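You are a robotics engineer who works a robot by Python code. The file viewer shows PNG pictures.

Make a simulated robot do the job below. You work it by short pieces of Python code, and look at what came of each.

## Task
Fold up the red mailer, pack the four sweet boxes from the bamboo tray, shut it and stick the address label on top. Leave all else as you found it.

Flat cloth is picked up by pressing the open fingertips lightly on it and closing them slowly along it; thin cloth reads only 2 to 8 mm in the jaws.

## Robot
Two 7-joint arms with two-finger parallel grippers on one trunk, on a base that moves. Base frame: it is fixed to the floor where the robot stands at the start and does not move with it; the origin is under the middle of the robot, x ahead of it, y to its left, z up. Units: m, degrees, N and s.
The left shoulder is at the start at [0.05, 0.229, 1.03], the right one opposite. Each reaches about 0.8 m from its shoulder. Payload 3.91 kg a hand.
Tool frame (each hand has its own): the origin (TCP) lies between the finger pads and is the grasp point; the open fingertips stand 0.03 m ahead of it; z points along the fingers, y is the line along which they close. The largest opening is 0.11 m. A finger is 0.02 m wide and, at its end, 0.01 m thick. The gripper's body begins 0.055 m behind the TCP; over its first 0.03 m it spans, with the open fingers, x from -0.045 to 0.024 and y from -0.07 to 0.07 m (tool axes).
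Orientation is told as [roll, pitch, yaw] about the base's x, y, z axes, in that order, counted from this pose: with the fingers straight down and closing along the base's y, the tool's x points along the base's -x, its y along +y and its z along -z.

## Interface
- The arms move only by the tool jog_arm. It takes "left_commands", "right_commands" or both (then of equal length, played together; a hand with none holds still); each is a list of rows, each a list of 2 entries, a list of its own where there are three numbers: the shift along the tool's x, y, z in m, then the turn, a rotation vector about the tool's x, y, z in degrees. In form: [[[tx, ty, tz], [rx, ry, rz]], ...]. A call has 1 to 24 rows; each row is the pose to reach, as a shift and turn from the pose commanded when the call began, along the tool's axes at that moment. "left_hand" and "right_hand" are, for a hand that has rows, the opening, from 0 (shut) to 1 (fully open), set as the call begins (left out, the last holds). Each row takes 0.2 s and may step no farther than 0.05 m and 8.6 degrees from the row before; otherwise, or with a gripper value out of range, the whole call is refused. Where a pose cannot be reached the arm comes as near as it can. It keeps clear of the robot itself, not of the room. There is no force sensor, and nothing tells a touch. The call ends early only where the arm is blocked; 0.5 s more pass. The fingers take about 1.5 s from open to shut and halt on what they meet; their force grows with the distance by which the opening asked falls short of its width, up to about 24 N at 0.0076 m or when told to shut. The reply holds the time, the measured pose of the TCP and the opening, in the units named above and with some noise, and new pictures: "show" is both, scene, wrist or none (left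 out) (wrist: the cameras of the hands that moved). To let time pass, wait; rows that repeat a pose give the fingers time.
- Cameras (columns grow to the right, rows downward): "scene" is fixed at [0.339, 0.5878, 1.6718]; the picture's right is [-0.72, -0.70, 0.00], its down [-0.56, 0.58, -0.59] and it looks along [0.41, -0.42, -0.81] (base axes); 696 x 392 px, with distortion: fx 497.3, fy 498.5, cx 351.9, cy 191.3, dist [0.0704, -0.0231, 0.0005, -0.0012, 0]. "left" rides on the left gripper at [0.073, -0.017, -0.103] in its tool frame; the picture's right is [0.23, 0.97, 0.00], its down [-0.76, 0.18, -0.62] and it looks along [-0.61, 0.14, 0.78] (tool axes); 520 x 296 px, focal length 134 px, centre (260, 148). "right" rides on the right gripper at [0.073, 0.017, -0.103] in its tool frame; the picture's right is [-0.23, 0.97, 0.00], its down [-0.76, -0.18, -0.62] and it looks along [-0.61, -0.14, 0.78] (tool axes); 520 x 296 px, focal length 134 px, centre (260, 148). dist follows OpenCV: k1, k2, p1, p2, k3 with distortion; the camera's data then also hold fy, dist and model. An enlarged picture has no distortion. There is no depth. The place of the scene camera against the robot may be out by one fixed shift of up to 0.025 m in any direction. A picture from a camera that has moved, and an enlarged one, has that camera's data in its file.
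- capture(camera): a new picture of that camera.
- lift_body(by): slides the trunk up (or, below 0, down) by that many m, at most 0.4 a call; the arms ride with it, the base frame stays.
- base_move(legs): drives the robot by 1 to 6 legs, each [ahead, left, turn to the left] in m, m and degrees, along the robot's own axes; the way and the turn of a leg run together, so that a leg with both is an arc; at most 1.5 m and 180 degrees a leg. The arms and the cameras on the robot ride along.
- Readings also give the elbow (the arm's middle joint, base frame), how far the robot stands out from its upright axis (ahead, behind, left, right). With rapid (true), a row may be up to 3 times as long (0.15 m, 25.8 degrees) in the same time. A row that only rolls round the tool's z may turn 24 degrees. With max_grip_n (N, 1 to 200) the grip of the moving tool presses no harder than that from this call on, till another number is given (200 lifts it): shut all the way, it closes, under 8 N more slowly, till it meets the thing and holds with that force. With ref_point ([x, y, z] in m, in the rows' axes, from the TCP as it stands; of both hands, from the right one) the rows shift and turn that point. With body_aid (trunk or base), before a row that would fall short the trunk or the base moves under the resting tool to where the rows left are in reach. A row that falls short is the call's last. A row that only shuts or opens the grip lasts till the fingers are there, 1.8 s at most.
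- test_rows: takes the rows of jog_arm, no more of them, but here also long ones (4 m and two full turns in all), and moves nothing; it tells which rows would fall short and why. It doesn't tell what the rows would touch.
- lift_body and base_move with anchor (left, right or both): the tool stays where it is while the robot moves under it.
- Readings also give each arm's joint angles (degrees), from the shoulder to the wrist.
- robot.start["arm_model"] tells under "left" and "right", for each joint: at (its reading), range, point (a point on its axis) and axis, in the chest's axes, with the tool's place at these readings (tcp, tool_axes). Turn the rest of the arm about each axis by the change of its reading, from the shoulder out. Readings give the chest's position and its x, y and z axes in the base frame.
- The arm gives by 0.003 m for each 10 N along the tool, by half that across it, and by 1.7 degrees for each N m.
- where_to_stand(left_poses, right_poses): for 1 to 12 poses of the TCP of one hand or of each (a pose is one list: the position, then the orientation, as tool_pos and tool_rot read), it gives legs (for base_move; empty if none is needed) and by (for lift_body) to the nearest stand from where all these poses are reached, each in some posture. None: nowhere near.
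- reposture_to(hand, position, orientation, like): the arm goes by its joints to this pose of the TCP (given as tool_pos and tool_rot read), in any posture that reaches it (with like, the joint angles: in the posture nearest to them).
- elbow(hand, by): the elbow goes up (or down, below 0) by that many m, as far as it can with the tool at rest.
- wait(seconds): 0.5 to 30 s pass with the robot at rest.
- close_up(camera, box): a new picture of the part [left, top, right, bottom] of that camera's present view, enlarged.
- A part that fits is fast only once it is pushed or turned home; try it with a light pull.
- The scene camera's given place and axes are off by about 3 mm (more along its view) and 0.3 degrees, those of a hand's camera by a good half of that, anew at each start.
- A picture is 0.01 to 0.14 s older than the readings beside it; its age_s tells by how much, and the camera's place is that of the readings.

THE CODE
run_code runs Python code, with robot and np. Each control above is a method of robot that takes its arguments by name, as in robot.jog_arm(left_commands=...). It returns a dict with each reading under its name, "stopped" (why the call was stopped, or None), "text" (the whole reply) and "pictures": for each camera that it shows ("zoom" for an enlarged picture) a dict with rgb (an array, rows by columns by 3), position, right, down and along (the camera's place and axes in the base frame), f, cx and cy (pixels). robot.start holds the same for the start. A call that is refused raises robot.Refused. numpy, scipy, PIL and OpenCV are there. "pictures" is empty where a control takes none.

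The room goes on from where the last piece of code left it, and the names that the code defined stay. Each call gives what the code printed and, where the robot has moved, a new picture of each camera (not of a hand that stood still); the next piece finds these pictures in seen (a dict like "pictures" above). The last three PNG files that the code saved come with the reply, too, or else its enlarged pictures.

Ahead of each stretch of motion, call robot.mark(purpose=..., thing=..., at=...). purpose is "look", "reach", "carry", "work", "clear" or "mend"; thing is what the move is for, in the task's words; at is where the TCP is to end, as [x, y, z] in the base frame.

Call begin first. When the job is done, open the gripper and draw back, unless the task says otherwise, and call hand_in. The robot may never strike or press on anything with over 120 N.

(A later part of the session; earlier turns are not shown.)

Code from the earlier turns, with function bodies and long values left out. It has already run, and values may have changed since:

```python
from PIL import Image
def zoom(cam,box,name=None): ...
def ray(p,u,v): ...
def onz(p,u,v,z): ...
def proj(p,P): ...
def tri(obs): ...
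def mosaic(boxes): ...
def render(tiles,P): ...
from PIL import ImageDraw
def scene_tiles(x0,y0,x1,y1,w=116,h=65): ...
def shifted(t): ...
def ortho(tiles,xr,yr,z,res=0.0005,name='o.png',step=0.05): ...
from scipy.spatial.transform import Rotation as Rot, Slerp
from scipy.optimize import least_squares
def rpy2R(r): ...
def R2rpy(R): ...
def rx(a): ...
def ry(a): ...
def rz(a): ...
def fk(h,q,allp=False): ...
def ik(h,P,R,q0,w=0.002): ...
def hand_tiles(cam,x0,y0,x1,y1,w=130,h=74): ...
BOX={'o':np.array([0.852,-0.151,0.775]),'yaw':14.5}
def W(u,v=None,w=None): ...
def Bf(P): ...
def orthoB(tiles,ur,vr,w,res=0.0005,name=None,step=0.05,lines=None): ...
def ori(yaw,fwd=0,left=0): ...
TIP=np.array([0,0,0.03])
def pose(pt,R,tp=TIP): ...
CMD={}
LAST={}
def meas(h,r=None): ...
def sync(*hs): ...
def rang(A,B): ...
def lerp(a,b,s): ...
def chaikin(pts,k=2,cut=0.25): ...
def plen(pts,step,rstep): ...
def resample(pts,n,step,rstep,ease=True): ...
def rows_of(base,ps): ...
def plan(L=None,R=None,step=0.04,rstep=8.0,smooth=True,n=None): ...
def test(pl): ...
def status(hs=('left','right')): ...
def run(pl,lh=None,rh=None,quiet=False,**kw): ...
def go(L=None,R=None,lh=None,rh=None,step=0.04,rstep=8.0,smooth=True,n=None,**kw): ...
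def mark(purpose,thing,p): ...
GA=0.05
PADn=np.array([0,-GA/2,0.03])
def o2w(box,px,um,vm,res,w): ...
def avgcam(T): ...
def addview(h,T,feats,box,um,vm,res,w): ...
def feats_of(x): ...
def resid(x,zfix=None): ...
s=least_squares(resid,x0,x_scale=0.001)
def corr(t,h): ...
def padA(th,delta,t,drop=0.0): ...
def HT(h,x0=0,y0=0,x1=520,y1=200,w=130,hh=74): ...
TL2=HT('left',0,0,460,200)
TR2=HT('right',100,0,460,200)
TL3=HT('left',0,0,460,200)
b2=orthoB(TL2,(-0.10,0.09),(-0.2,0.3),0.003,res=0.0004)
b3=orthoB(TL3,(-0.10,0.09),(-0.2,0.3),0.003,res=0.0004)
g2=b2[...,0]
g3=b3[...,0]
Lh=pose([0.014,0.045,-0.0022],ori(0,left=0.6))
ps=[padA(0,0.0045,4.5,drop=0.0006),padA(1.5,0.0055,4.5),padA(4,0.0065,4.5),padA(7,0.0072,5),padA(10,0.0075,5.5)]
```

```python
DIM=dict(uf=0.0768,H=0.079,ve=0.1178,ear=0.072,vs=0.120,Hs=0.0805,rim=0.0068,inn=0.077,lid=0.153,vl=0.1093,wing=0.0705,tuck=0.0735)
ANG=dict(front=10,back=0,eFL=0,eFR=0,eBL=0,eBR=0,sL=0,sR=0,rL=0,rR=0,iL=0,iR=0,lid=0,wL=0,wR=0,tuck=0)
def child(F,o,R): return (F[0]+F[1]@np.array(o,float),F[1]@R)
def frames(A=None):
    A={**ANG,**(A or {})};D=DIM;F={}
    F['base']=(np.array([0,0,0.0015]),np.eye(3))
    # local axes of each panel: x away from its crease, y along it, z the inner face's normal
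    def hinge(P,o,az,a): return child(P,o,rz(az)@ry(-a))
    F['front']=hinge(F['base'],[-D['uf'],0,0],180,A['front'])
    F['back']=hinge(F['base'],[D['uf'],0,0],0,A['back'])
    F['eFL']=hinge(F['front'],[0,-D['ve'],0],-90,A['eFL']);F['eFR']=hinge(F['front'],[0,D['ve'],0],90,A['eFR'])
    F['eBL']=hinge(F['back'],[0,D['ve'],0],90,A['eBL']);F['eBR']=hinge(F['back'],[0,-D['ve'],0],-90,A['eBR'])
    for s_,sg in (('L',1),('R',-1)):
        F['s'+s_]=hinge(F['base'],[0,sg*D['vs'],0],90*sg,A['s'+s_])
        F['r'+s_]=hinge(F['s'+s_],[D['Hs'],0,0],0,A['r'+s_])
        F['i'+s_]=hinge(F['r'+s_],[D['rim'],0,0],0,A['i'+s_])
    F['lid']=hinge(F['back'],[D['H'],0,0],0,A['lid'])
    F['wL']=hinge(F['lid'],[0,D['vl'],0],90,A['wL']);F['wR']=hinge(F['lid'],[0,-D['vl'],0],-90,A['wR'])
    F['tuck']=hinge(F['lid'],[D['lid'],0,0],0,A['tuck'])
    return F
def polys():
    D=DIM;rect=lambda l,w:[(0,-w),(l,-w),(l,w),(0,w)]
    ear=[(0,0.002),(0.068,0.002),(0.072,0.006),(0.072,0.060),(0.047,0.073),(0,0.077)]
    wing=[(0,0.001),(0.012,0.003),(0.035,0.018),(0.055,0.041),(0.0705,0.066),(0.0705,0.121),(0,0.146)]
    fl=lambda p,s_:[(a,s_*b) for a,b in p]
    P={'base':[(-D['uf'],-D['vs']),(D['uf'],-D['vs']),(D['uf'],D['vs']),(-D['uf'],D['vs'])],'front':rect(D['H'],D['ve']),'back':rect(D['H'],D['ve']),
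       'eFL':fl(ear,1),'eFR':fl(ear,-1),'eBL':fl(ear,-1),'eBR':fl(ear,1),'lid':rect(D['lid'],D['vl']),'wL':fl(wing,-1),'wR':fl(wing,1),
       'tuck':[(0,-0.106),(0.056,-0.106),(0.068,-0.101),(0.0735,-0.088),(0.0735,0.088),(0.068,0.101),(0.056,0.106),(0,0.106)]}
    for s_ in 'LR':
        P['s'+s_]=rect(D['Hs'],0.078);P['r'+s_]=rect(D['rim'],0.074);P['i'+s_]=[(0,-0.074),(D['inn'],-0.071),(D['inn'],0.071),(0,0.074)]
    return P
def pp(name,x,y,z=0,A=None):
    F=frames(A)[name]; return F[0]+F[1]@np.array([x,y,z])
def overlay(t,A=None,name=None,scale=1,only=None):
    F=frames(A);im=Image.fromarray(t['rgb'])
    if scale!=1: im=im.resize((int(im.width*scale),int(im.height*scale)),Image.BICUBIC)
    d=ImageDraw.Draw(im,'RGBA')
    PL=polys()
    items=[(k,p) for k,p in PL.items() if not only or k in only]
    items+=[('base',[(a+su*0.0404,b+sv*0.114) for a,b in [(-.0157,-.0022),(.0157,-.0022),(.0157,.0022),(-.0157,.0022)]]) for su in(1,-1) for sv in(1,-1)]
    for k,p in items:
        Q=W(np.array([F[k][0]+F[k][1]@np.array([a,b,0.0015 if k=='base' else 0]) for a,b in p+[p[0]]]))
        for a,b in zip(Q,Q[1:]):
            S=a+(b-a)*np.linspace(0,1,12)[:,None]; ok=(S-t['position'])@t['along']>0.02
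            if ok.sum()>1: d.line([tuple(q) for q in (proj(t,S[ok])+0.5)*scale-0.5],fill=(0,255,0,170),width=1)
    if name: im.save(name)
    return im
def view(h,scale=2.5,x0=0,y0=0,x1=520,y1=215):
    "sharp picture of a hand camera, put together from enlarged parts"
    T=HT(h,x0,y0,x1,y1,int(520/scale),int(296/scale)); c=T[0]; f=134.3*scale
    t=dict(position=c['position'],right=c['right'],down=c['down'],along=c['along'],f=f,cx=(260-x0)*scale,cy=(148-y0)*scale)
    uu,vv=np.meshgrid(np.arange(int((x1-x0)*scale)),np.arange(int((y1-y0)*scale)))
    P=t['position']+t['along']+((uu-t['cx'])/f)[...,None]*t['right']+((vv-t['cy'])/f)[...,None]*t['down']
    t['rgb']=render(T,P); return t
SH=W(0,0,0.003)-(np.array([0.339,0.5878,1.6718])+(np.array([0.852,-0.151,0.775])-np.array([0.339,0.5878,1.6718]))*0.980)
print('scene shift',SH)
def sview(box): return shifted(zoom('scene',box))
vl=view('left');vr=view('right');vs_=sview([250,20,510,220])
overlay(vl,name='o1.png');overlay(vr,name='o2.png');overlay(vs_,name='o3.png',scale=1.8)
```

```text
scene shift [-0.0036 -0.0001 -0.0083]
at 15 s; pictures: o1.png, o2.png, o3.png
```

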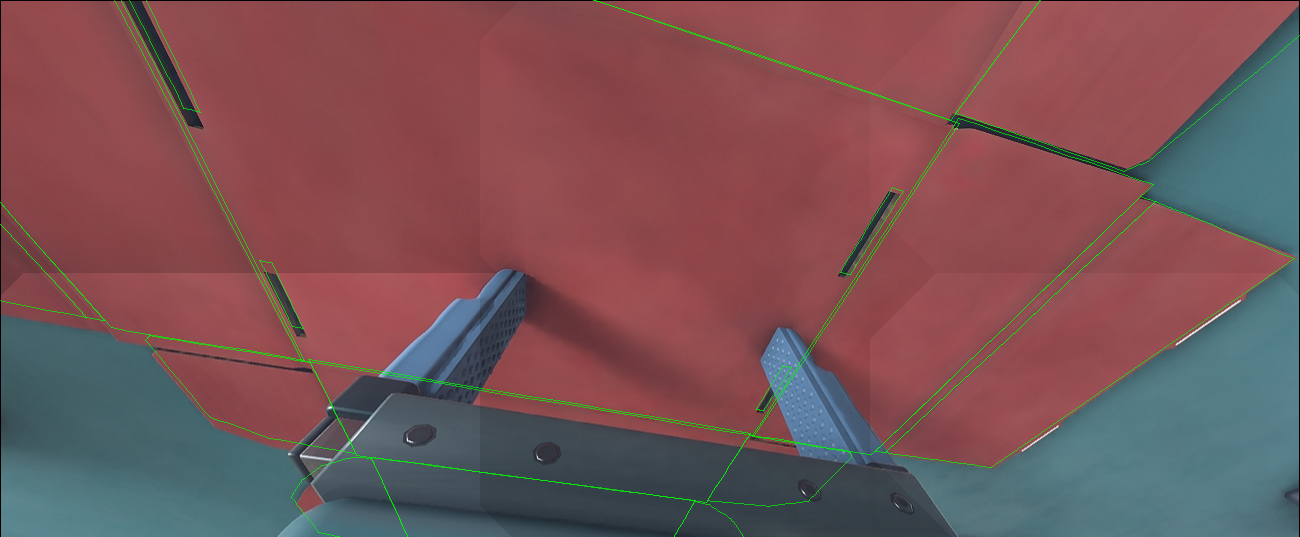

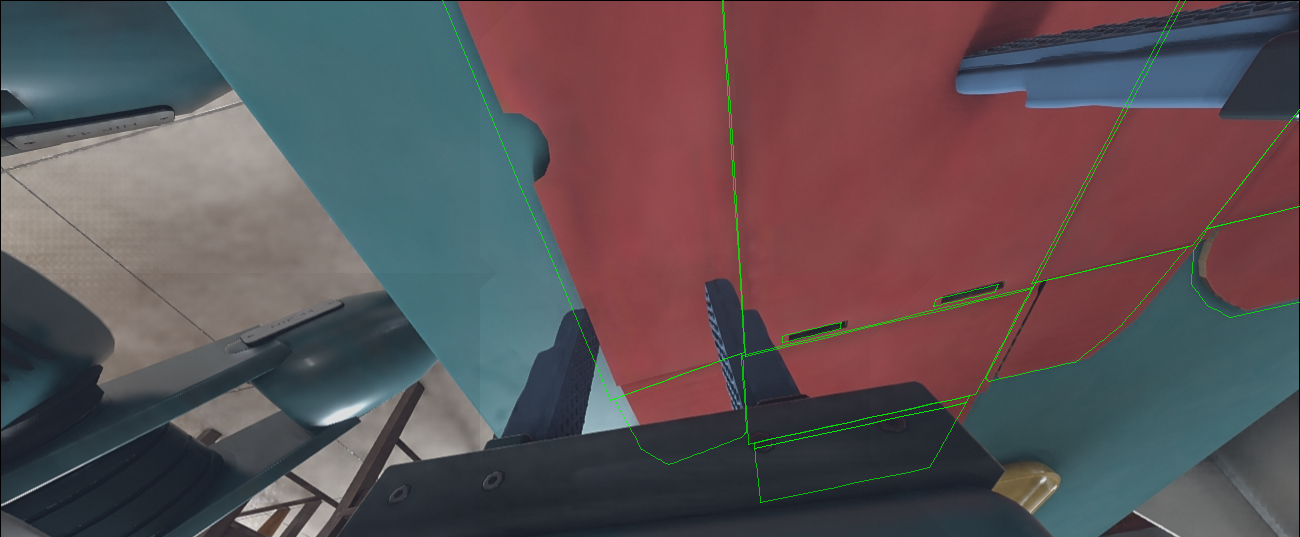

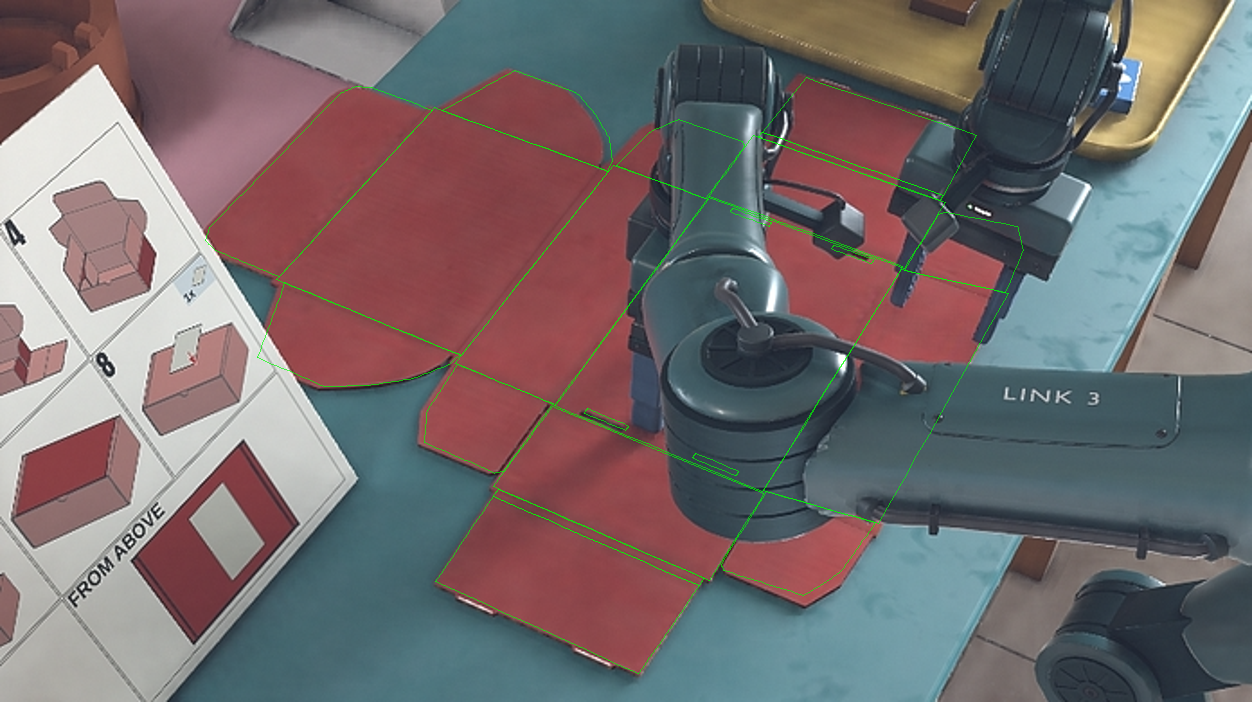

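```python
def fitbox(obs,free=(),A0=None,show=True,apply=True):
    "obs: (picture, (u,v), panel, local point). Fits the box's place, turn and the free crease angles."
    A0={**ANG,**(A0 or {})}; o0=BOX['o'].copy();y0=BOX['yaw']
    def f(x):
        A={**A0,**dict(zip(free,x[3:]))};F=frames(A);out=[]
        for t,px,k,lp in obs:
            lp=np.array(list(lp)+[0.0015])[:3]
            Q=o0+np.array([x[0],x[1],0])+rz(y0+x[2])@(F[k][0]+F[k][1]@lp)
            o,d=ray(t,*px); e=(Q-o)-d*((Q-o)@d); out+=list(e*1000)
        return np.r_[out,x[:2]*10,x[2]*0.02,(x[3:]-np.array([A0[k] for k in free]))*0.005]
    s=least_squares(f,np.r_[0,0,0,[A0[k] for k in free]],x_scale=np.r_[0.001,0.001,1,np.ones(len(free))])
    print('shift(mm, box axes)',(np.r_[s.x[:2],0]@rz(y0)*1000).round(1),'dyaw %.2f'%s.x[2],dict(zip(free,s.x[3:].round(1))),'res',np.linalg.norm(s.fun[:3*len(obs)].reshape(-1,3),axis=1).round(1))
    if apply:
        BOX['o']=o0+np.r_[s.x[:2],0];BOX['yaw']=y0+s.x[2];ANG.update(A0);ANG.update(dict(zip(free,s.x[3:])))
    return s
fitbox([(vl,(868,232),'base',(-0.0404,0.114)),(vl,(285,302),'base',(0.0404,-0.114)),(vr,(817,331),'base',(-0.0404,-0.114)),(vr,(972,293),'base',(0.0404,-0.114)),(vr,(617,386),'front',(0.079,0.1178)),(vr,(549,153),'front',(0.068,0))],free=('front',))
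overlay(vl,name='o1.png');overlay(vr,name='o2.png');overlay(vs_,name='o3.png',scale=1.8)
```

```text
shift(mm, box axes) [ 1.  -0.8  0. ] dyaw 1.22 {'front': np.float64(-2.4)} res [0.8 0.9 1.4 0.5 0.2 1.3]
at 15 s; pictures: o1.png, o2.png, o3.png
```

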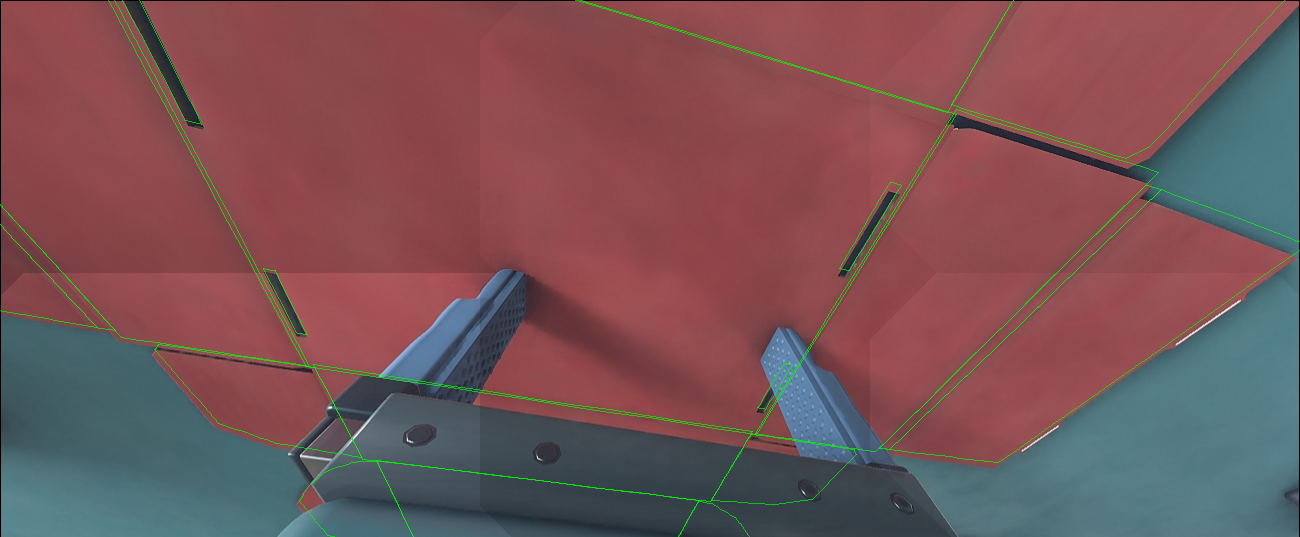

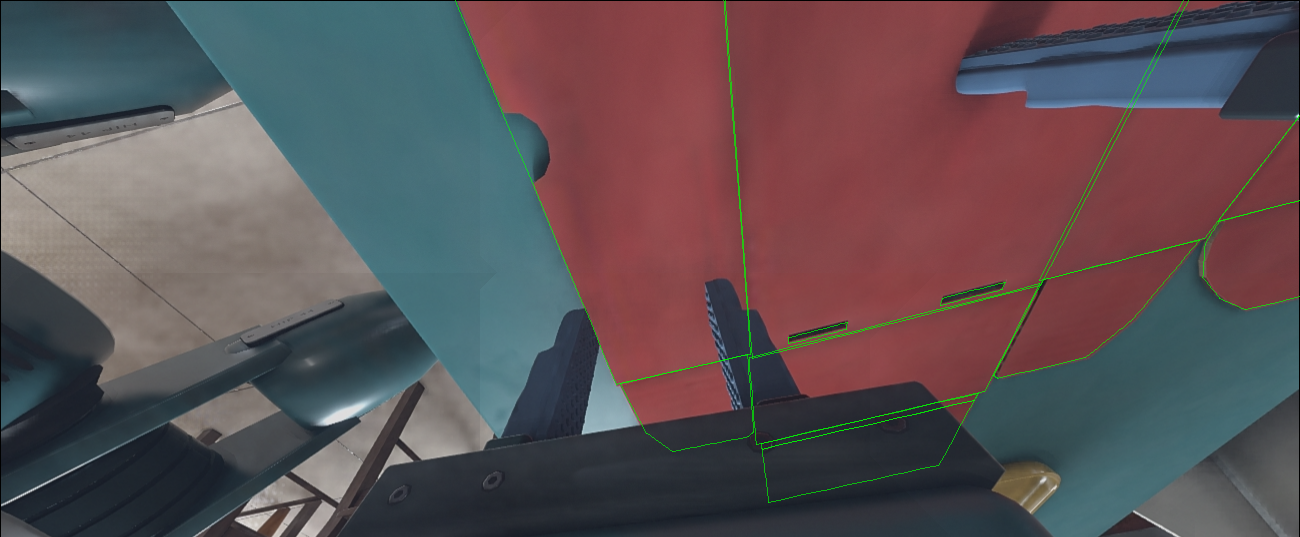

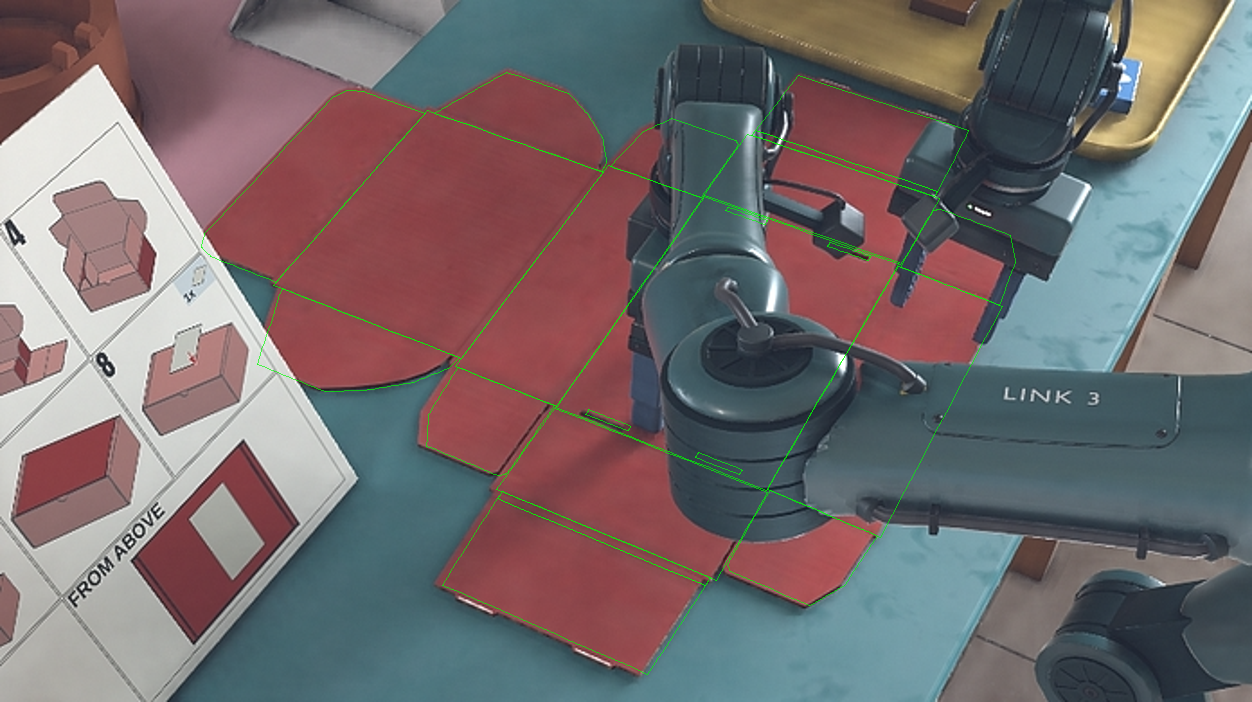

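```python
ANG['front']=0
def tool2px(t,h,pt):
    P,R=meas(h); return proj(t,P+R@np.array(pt))
for h,box,nm in (('right',[215,100,302,150],'z1.png'),('left',[180,95,340,175],'z2.png')):
    t=corr(zoom(h,box),h); g=LAST['r'][h+'_finger_gap']
    im=Image.fromarray(t['rgb']).resize((1300,740),Image.BICUBIC);d=ImageDraw.Draw(im)
    for sy in(1,-1):
        q=[tuple((tool2px(t,h,[x,sy*(g/2+y),z])+0.5)*2.5-0.5) for x,y,z in [(0.01,0,0),(0.01,0,0.03),(-0.01,0,0.03),(-0.01,0,0)]]
        d.line(q,fill=(0,255,0))
        q=[tuple((tool2px(t,h,[x,sy*(g/2+y),z])+0.5)*2.5-0.5) for x,y,z in [(0.01,0,0.03),(0.01,0.01,0.03),(0.01,0.01,0.0)]]
        d.line(q,fill=(255,255,0))
    im.save(nm)
a=orthoB(TR2,(-0.175,-0.14),(-0.10,-0.04),0.003,res=0.00006,name='o1.png',step=0.005)
```

```text
at 15 s; pictures: z1.png, z2.png, o1.png
```

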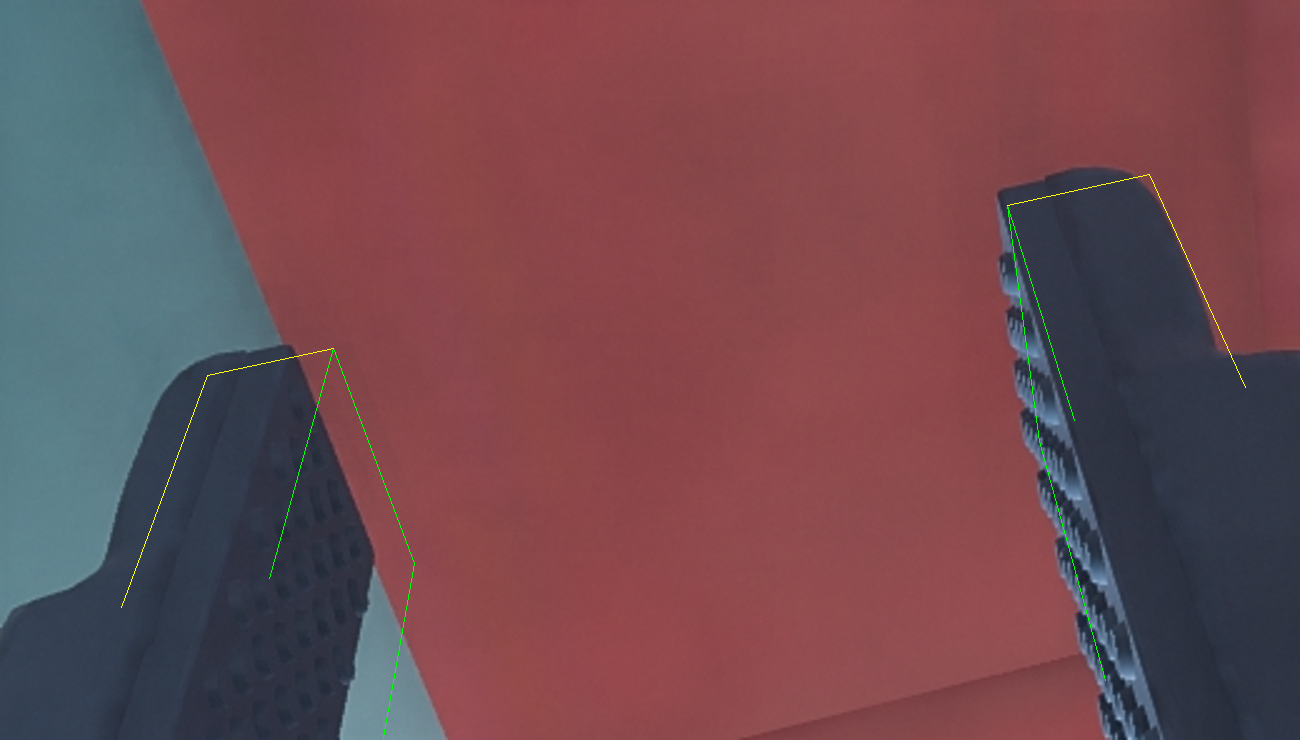

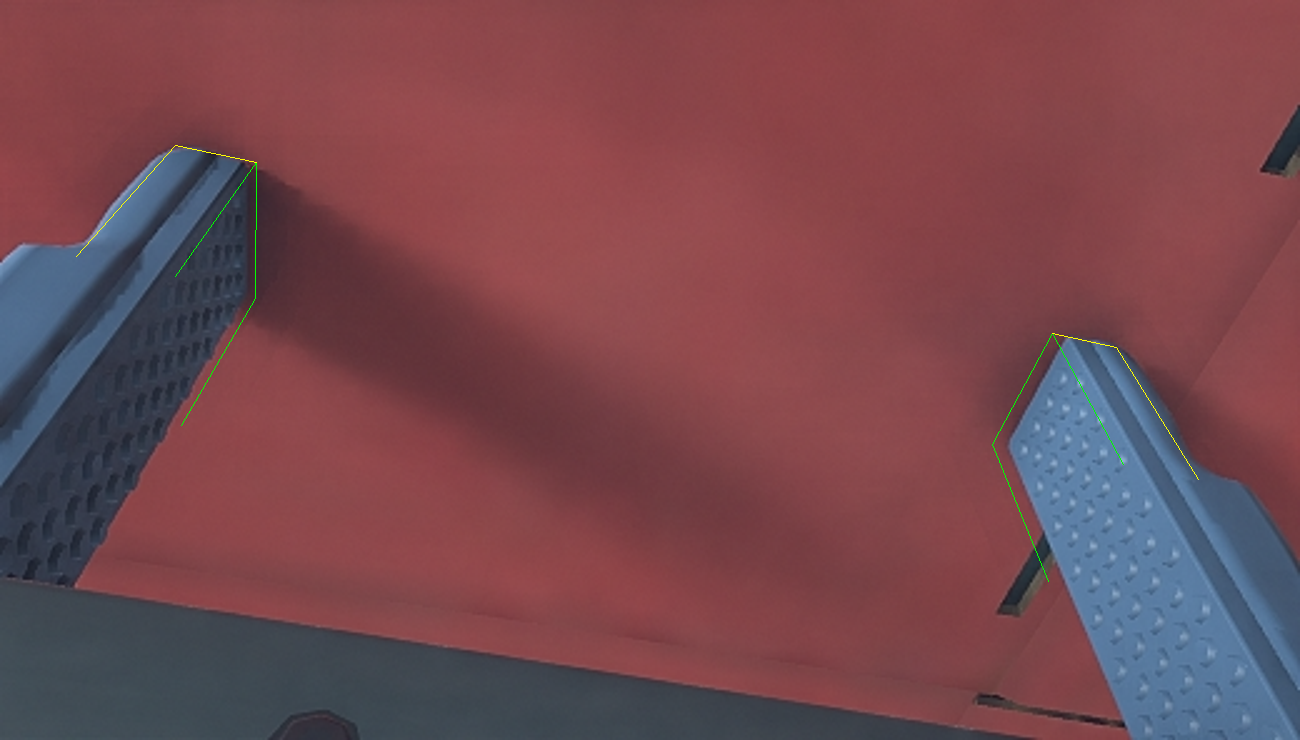

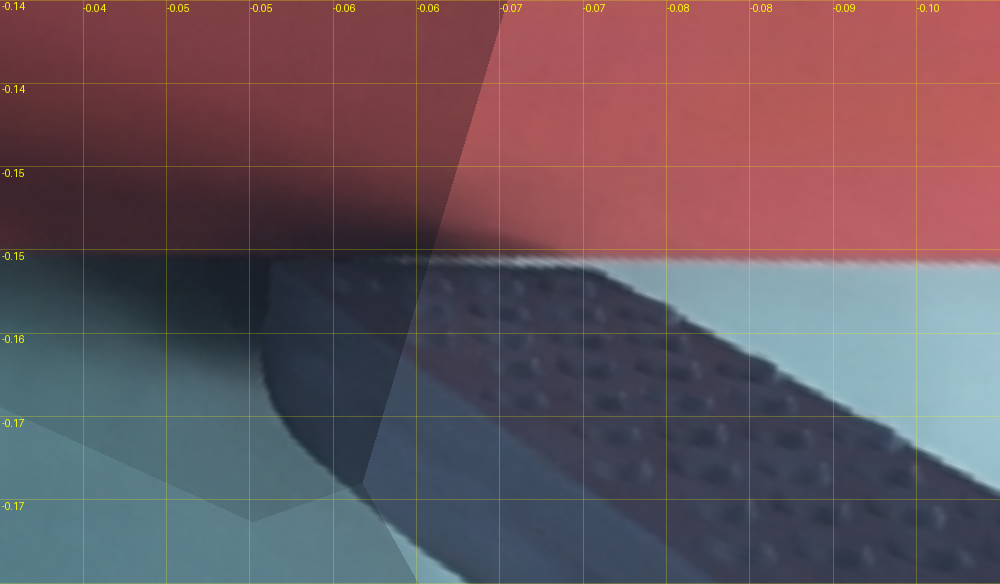

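```python
fobs=[]
for hi,h,box,lst in ((1,'right',[215,100,302,150],[((290,346),0.01,-1),((375,556),-0.01,-1),((998,191),0.01,1)]),(0,'left',[180,95,340,175],[((247,162),0.01,-1),((1068,337),0.01,1),((1008,444),-0.01,1)])):
    t=zoom(h,box);P,R=meas(h);A=Rot.from_matrix(np.stack([t['right'],t['down'],t['along']],1)).as_matrix()
    print(h,'cam in tool',R.T@(t['position']-P))
    for px,x,sy in lst:
        o,d=ray(t,(px[0]+0.5)/2.5-0.5,(px[1]+0.5)/2.5-0.5)
        fobs.append((hi,t['position'],A,A.T@d,P,R,x,sy,LAST['r'][h+'_finger_gap']))
def resid2(x):
    out=list(resid(x[:21],0.7842))
    for hi,pos,A,d,P,R,fx,sy,g in fobs:
        dp=x[9+6*hi:12+6*hi];dr=x[12+6*hi:15+6*hi]
        q=(P+R@np.array([fx*(1+x[22]),sy*(g/2+x[21]),0.03])-pos-A@dp)@(A@Rot.from_rotvec(dr).as_matrix());n=np.linalg.norm(q)
        out+=list((q/n-d)*n/0.0004)
    return np.array(out+[x[22]/0.05])
s2=least_squares(resid2,np.r_[s.x,0.001,0],x_scale=0.001);print(s2.x,np.sqrt(np.mean(s2.fun**2)))
CAL={'left':s2.x[9:15].copy(),'right':s2.x[15:21].copy()}
vl=view('left');vr=view('right')
overlay(vr,name='o2.png')
```

```text
right cam in tool [ 0.075   0.0159 -0.1026]
left cam in tool [ 0.0741 -0.0169 -0.1033]
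[ 0.839  -0.1366  0.7842 14.9933  0.0404  0.1141  0.1441  0.1552  0.1175
 -0.0013 -0.0012  0.0001  0.     -0.0028 -0.004   0.0023  0.0012  0.0007
 -0.0041 -0.0035 -0.0038  0.0014 -0.0206] 0.48385311181515867
at 15 s; pictures: o2.png
```

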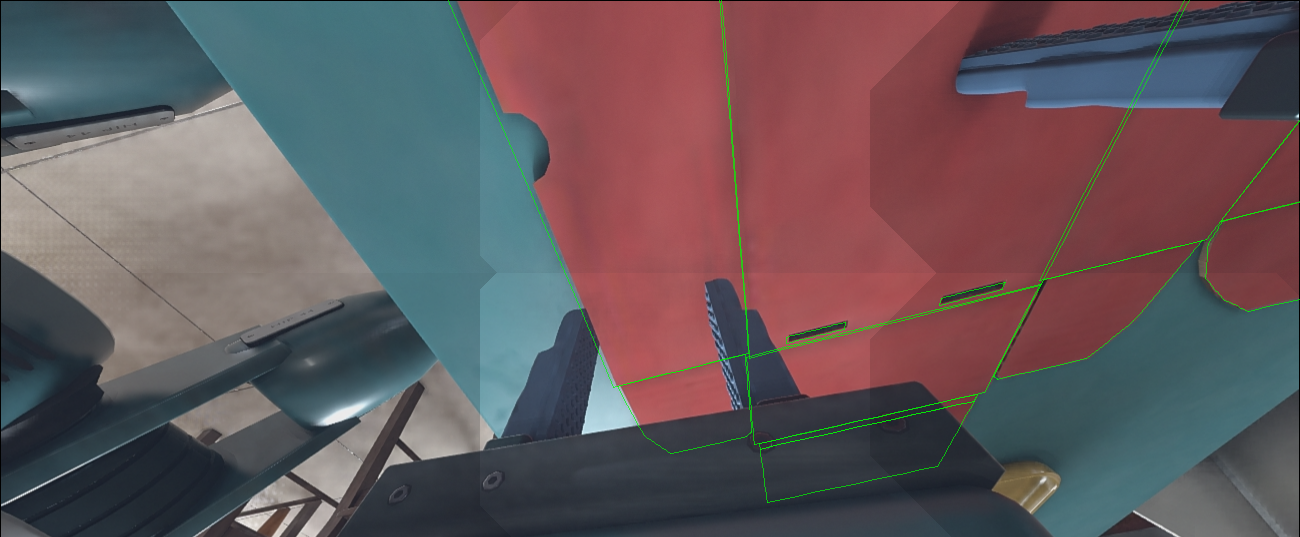

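```python
fitbox([(vl,(868,232),'base',(-0.0404,0.114)),(vl,(285,302),'base',(0.0404,-0.114)),(vr,(817,331),'base',(-0.0404,-0.114)),(vr,(972,293),'base',(0.0404,-0.114)),(vr,(617,386),'front',(0.0786,0.1178)),(vr,(549,153),'front',(0.0675,0))])
for q in [(462,2),(503,112),(534,184),(617,386)]: print(Bf(onz(vr,*q,0.7842)))
UF=-0.0768;LP=0.078
def padA(th,delta,t,drop=0.0,v=-0.065):
    a=np.radians(th);r_=LP-delta
    return pose([UF-r_*np.cos(a),v,r_*np.sin(a)-drop],ori(-90,fwd=t),PADn)
ps=[padA(0,-0.005,4.5,drop=-0.011),padA(0,-0.005,4.5,drop=-0.003),padA(0,-0.003,4.5,drop=0.0003),padA(0,0.0,4.5,drop=0.0005),padA(0,0.002,4.5,drop=0.0005),padA(0,0.004,4.5,drop=0.0002),padA(0.7,0.005,4.5),padA(1.8,0.006,4.5),padA(3.5,0.0066,4.5),padA(5.5,0.007,4.5),padA(8,0.007,4.5)]
mark('mend','red mailer (front wall)',ps[-1])
run({'right':ps}); status(['left'])
vl=view('left');vr=view('right');vs_=sview([330,100,470,210])
overlay(vl,name='o1.png');overlay(vr,name='o2.png');overlay(vs_,name='o3.png')
```

```text
shift(mm, box axes) [ 0.9 -0.3  0. ] dyaw 0.02 {} res [0.4 1.1 1.2 0.8 1.6 1.9]
[-0.1528  0.0388  0.0026]
[-0.1542  0.0128  0.0026]
[-0.1539 -0.0097  0.0026]
[-0.1545 -0.1162  0.0026]
t 17.0
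right tip [-0.1213 -0.0653  0.0149] err(mm) [ 0.8 -0.2  3. ] rot err 0.2 gap 0.0505 q [107, 17, -126, 118, -94, 56, 6]
left tip [0.0151 0.0436 0.0014] err(mm) [ 2.  -1.9  3.6] rot err 0.7 gap 0.1097 q [80, 20, -95, 83, -99, 80, -114]
at 17 s; pictures: scene, right, o1.png, o2.png, o3.png
```

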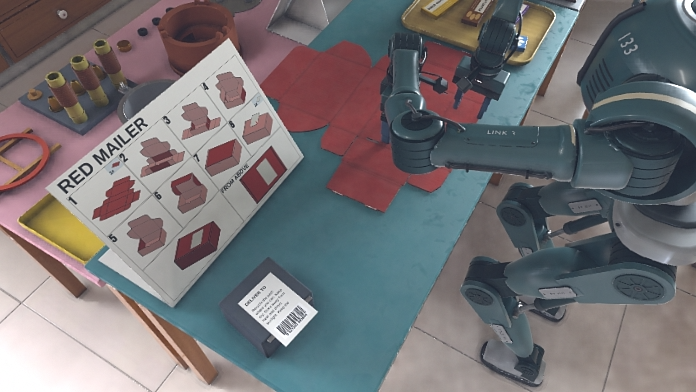

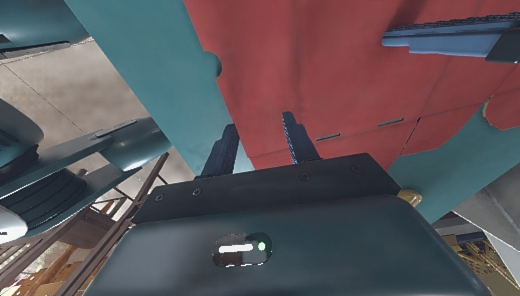

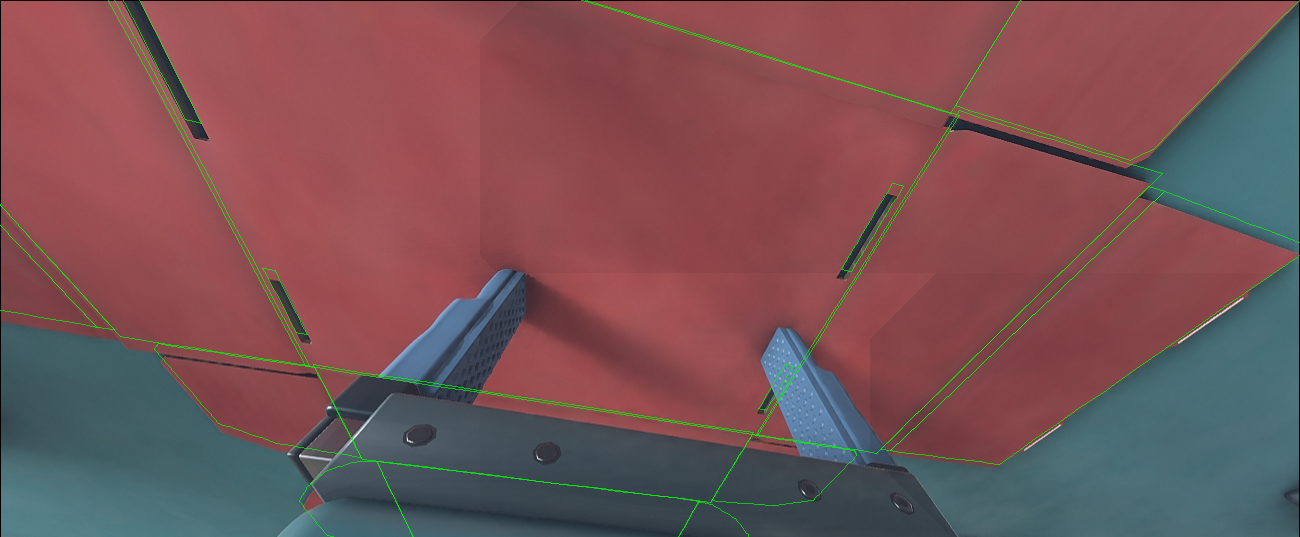

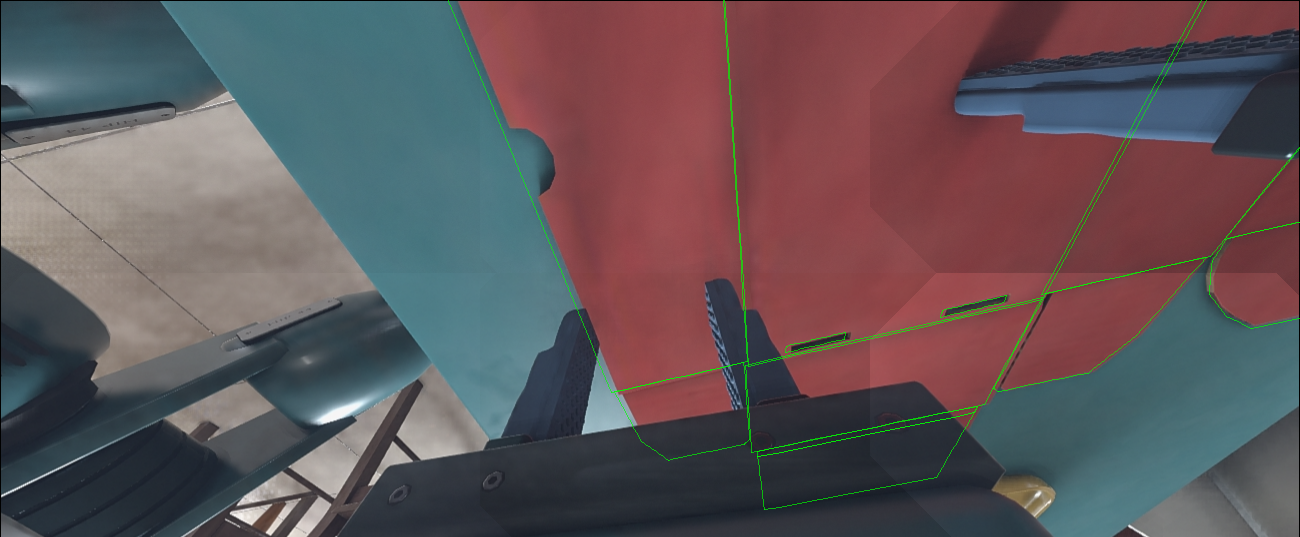

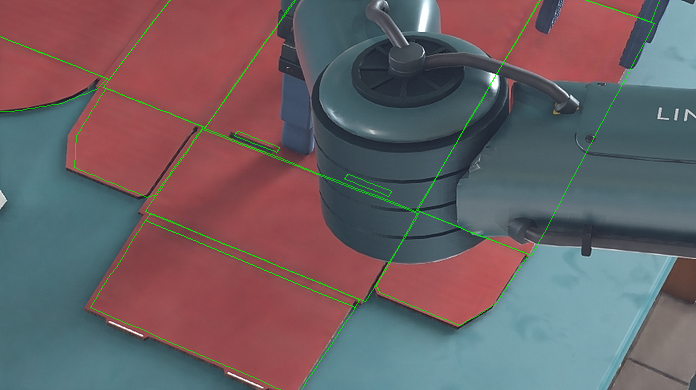

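```python
fitbox([(vl,(867,236),'base',(-0.0404,0.114)),(vl,(289,312),'base',(0.0404,-0.114)),(vr,(819,342),'base',(-0.0404,-0.114)),(vr,(975,306),'base',(0.0404,-0.114)),(vr,(621,395),'front',(0.0786,0.1178)),(vr,(554,170),'front',(0.0675,0))])
print(BOX)
def padE(th,delta,t,drop=0.0,u=-0.118,g=GA,L=0.072,fwd=0):
    a=np.radians(th);r_=L-delta
    return pose([u,-0.1178-r_*np.cos(a),r_*np.sin(a)-drop],ori(0,left=t,fwd=fwd),[0,-g/2,0.03])
end=padE(0,-0.006,4.5,drop=-0.004)
mid=pose([-0.125,-0.17,0.028],ori(-20,left=4),PADn)
pl=plan(R=[mid,padE(0,-0.007,4.5,drop=-0.02),end],rstep=12)
mark('reach','red mailer (front right ear)',end)
pl=plan(R=[mid,padE(0,-0.007,4.5,drop=-0.02),end])
run(pl)
vr=view('right');overlay(vr,name='o2.png')
a=orthoB([vr],(-0.18,-0.04),(-0.24,-0.06),0.0026,res=0.0002,name='o1.png',step=0.01)
```

```text
shift(mm, box axes) [ 2.  -1.3  0. ] dyaw 0.75 {} res [1.9 0.7 1.6 1.7 1.4 2.7]
{'o': array([ 0.8425, -0.1376,  0.7816]), 'yaw': np.float64(16.89323551480192)}
t 20.0
right tip [-0.1178 -0.174   0.008 ] err(mm) [ 0.4 -3.1  2. ] rot err 0.3 gap 0.0505 q [102, 44, -125, 120, -94, 59, -110]
at 20 s; pictures: scene, right, o2.png, o1.png
```

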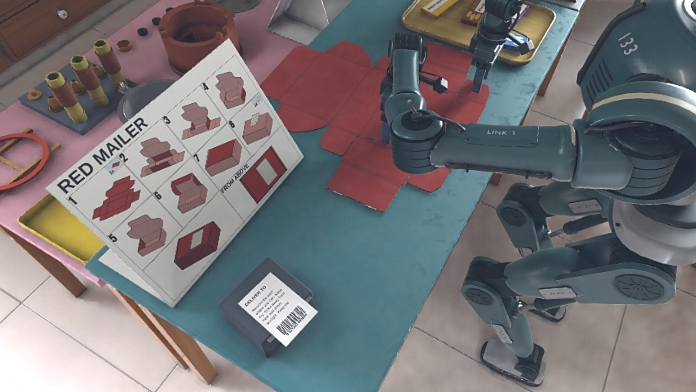

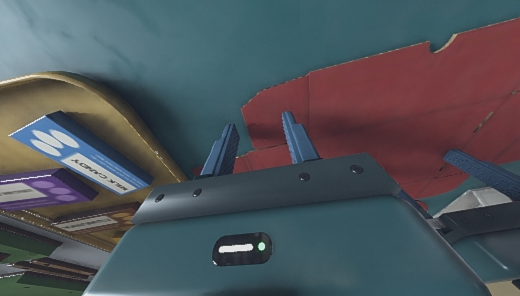

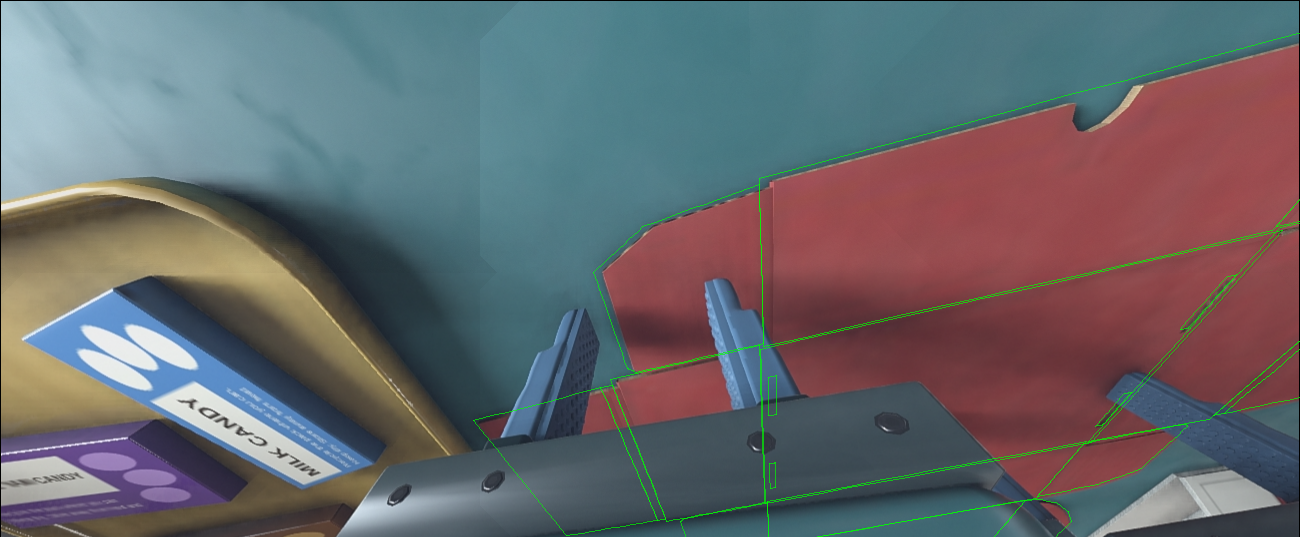

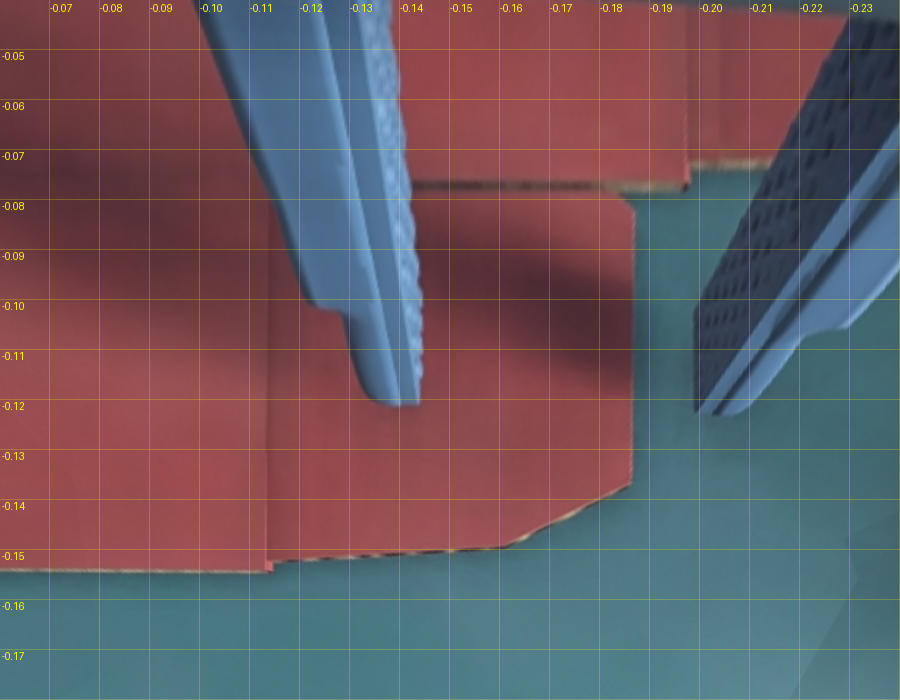

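```python
def unit(v): v=np.array(v,float);return v/np.linalg.norm(v)
MNT={}
for h,sg in (('left',-1),('right',1)):
    pos=np.array([0.073,0.017*sg,-0.103]); t=robot.start['pictures'][h]
    A=rpy2R(robot.start[h+'_tool_rot']).T@np.stack([t['right'],t['down'],t['along']],1)
    al=unit(A[:,2]+0); rt=unit([-0.2282*sg,0.9736,0]); al=unit([-0.6073,-0.1412*sg,0.7818]); 
    MNT[h]=(pos,Rot.from_matrix(np.stack([rt,np.cross(al,rt),al],1)).as_matrix()); print(h,rang(MNT[h][1],Rot.from_matrix(A).as_matrix()))
def tool_from(t,h):
    A=Rot.from_matrix(np.stack([t['right'],t['down'],t['along']],1)).as_matrix();R=A@MNT[h][1].T
    return np.array(t['position'])-R@MNT[h][0],R
def now(h): return tool_from(robot.capture(camera=h)['pictures'][h],h)
def st(hs=('left','right')):
    for h in hs:
        P,R=now(h); print(h,'settled tip',Bf(P+R@TIP),'err(mm)',((P-CMD[h][0])@rz(BOX['yaw'])*1000).round(1),'rot',(np.degrees(Rot.from_matrix(R@CMD[h][1].T).as_rotvec())@rz(BOX['yaw'])).round(1))
st()
fobs=[(hi,pos,A,d,*tool_from(dict(position=pos,right=A[:,0],down=A[:,1],along=A[:,2]),('left','right')[hi]),fx,sy,g) for hi,pos,A,d,P,R,fx,sy,g in fobs]
s2=least_squares(resid2,np.r_[s.x,0.001,0],x_scale=0.001);print(s2.x,np.sqrt(np.mean(s2.fun**2)))
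CAL={'left':s2.x[9:15].copy(),'right':s2.x[15:21].copy()}
vl=view('left');vr=view('right');overlay(vr,name='o2.png');overlay(vl,name='o1.png')
```

```text
left 0.1458058152778967
right 0.09218624632037156
left settled tip [0.0126 0.0446 0.0017] err(mm) [ 0.8 -2.1  3.9] rot [-0.6 -0.1  0.2]
right settled tip [-0.1164 -0.1719  0.0087] err(mm) [ 1.7 -1.   2.7] rot [0.  0.3 0.1]
[ 0.838  -0.1362  0.784  14.8532  0.0403  0.1138  0.144   0.155   0.1172
 -0.0011 -0.0022  0.     -0.0012 -0.0028 -0.0021  0.0003 -0.0003  0.0011
 -0.0039  0.0001  0.0015  0.0012 -0.0363] 0.3754002744506108
at 20 s; pictures: o2.png, o1.png
```

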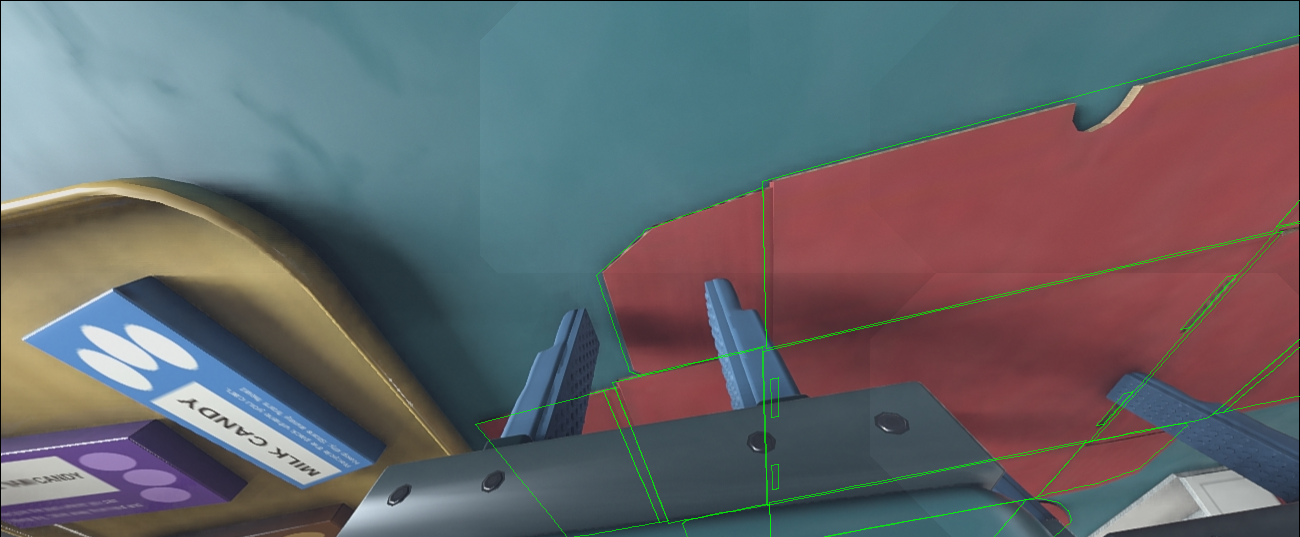

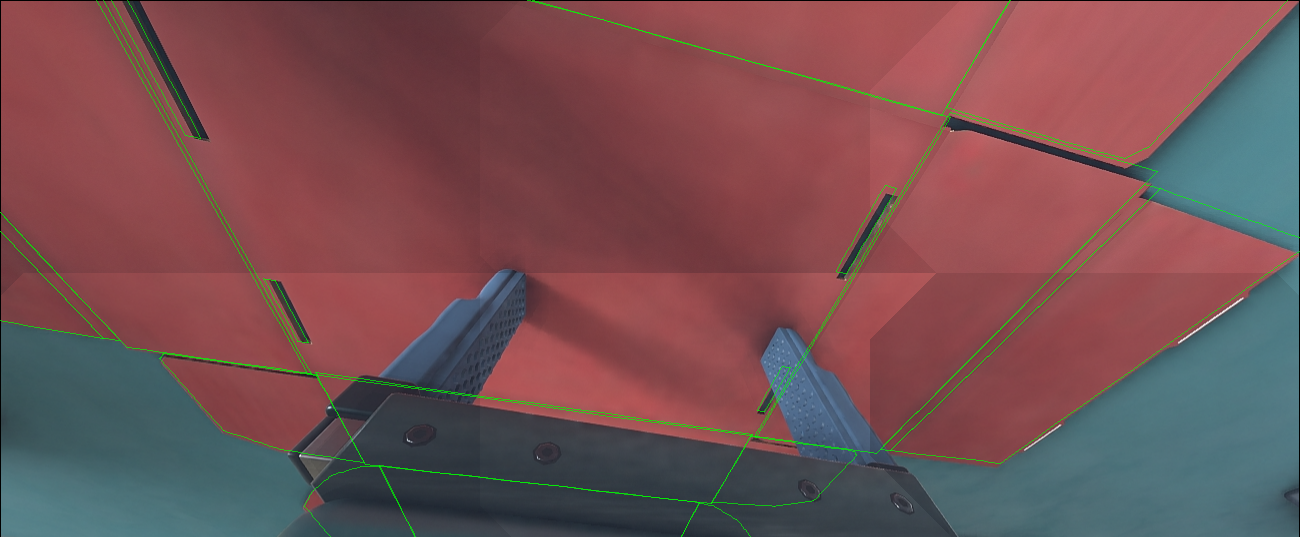

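```python
fitbox([(vl,(867,236),'base',(-0.0403,0.1138)),(vl,(289,312),'base',(0.0403,-0.1138)),(vr,(772,182),'front',(0.0782,0.116)),(vr,(1086,131),'front',(0.0672,0)),(vr,(1208,303),'base',(-0.0403,0.1138))])
for q in [(603,272),(636,371),(773,200),(773,340)]: print(Bf(onz(vr,*q,0.784)))
Lh=(CMD['left'][0]+np.array([0,0,-0.0018]),CMD['left'][1])
end=padE(0,-0.004,4.5,drop=0.0032)
mark('reach','red mailer (front right ear)',end)
go(L=[Lh],R=[end],n=3); st()
```

```text
shift(mm, box axes) [0. 1. 0.] dyaw -0.12 {} res [0.8 0.4 0.1 0.5 0.5]
[-0.1376 -0.1878  0.0024]
[-0.0823 -0.1876  0.0024]
[-0.1483 -0.1155  0.0024]
[-0.0818 -0.1158  0.0024]
t 20.9
left tip [0.0134 0.0439 0.0014] err(mm) [ 1.7 -1.9  5.4] rot err 0.7 gap 0.1098 q [80, 20, -95, 83, -99, 80, -114]
right tip [-0.1173 -0.1712  0.0011] err(mm) [ 0.8 -2.3  2.3] rot err 0.2 gap 0.0507 q [101, 44, -125, 119, -95, 58, -109]
left settled tip [0.0123 0.0437 0.0016] err(mm) [ 0.6 -2.   5.6] rot [-0.6 -0.2  0.2]
right settled tip [-0.1172 -0.1696  0.0018] err(mm) [ 1.  -0.7  3. ] rot [-0.1  0.3 -0.1]
at 21 s; pictures: scene, right
```

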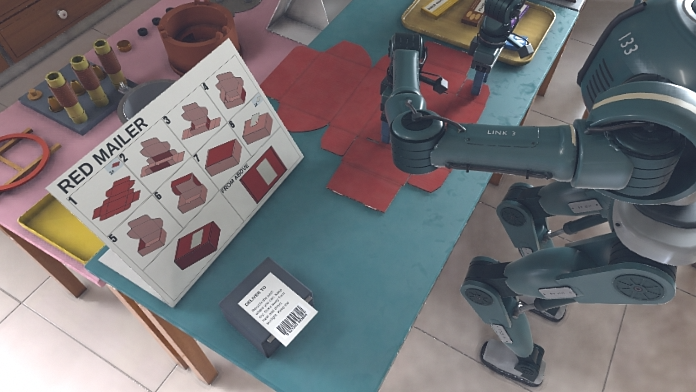

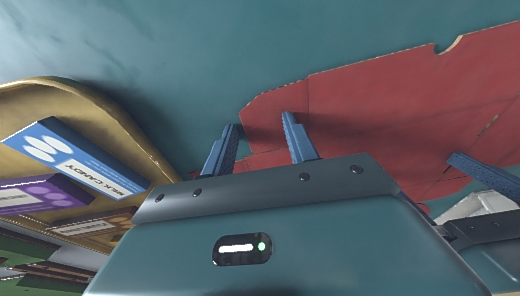

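```python
end=padE(0,0.001,4.5,drop=0.0042)
mark('work','red mailer (front right ear)',end)
go(R=[end],n=2,rh=0.036,max_grip_n=4); st()
z=zoom('right',[195,85,325,160],'z1.png')
r=robot.capture(camera='right')
```

```text
t 22.0
right tip [-0.118  -0.1669 -0.    ] err(mm) [ 0.  -2.6  2.2] rot err 0.8 gap 0.041 q [101, 42, -125, 119, -95, 59, -107]
left settled tip [0.0123 0.044  0.0016] err(mm) [ 0.6 -1.8  5.6] rot [-0.6 -0.2  0.2]
right settled tip [-0.1172 -0.1673  0.001 ] err(mm) [ 0.9 -3.   3.2] rot [-0.8  0.2 -0.2]
at 22 s; pictures: scene, right, z1.png
```

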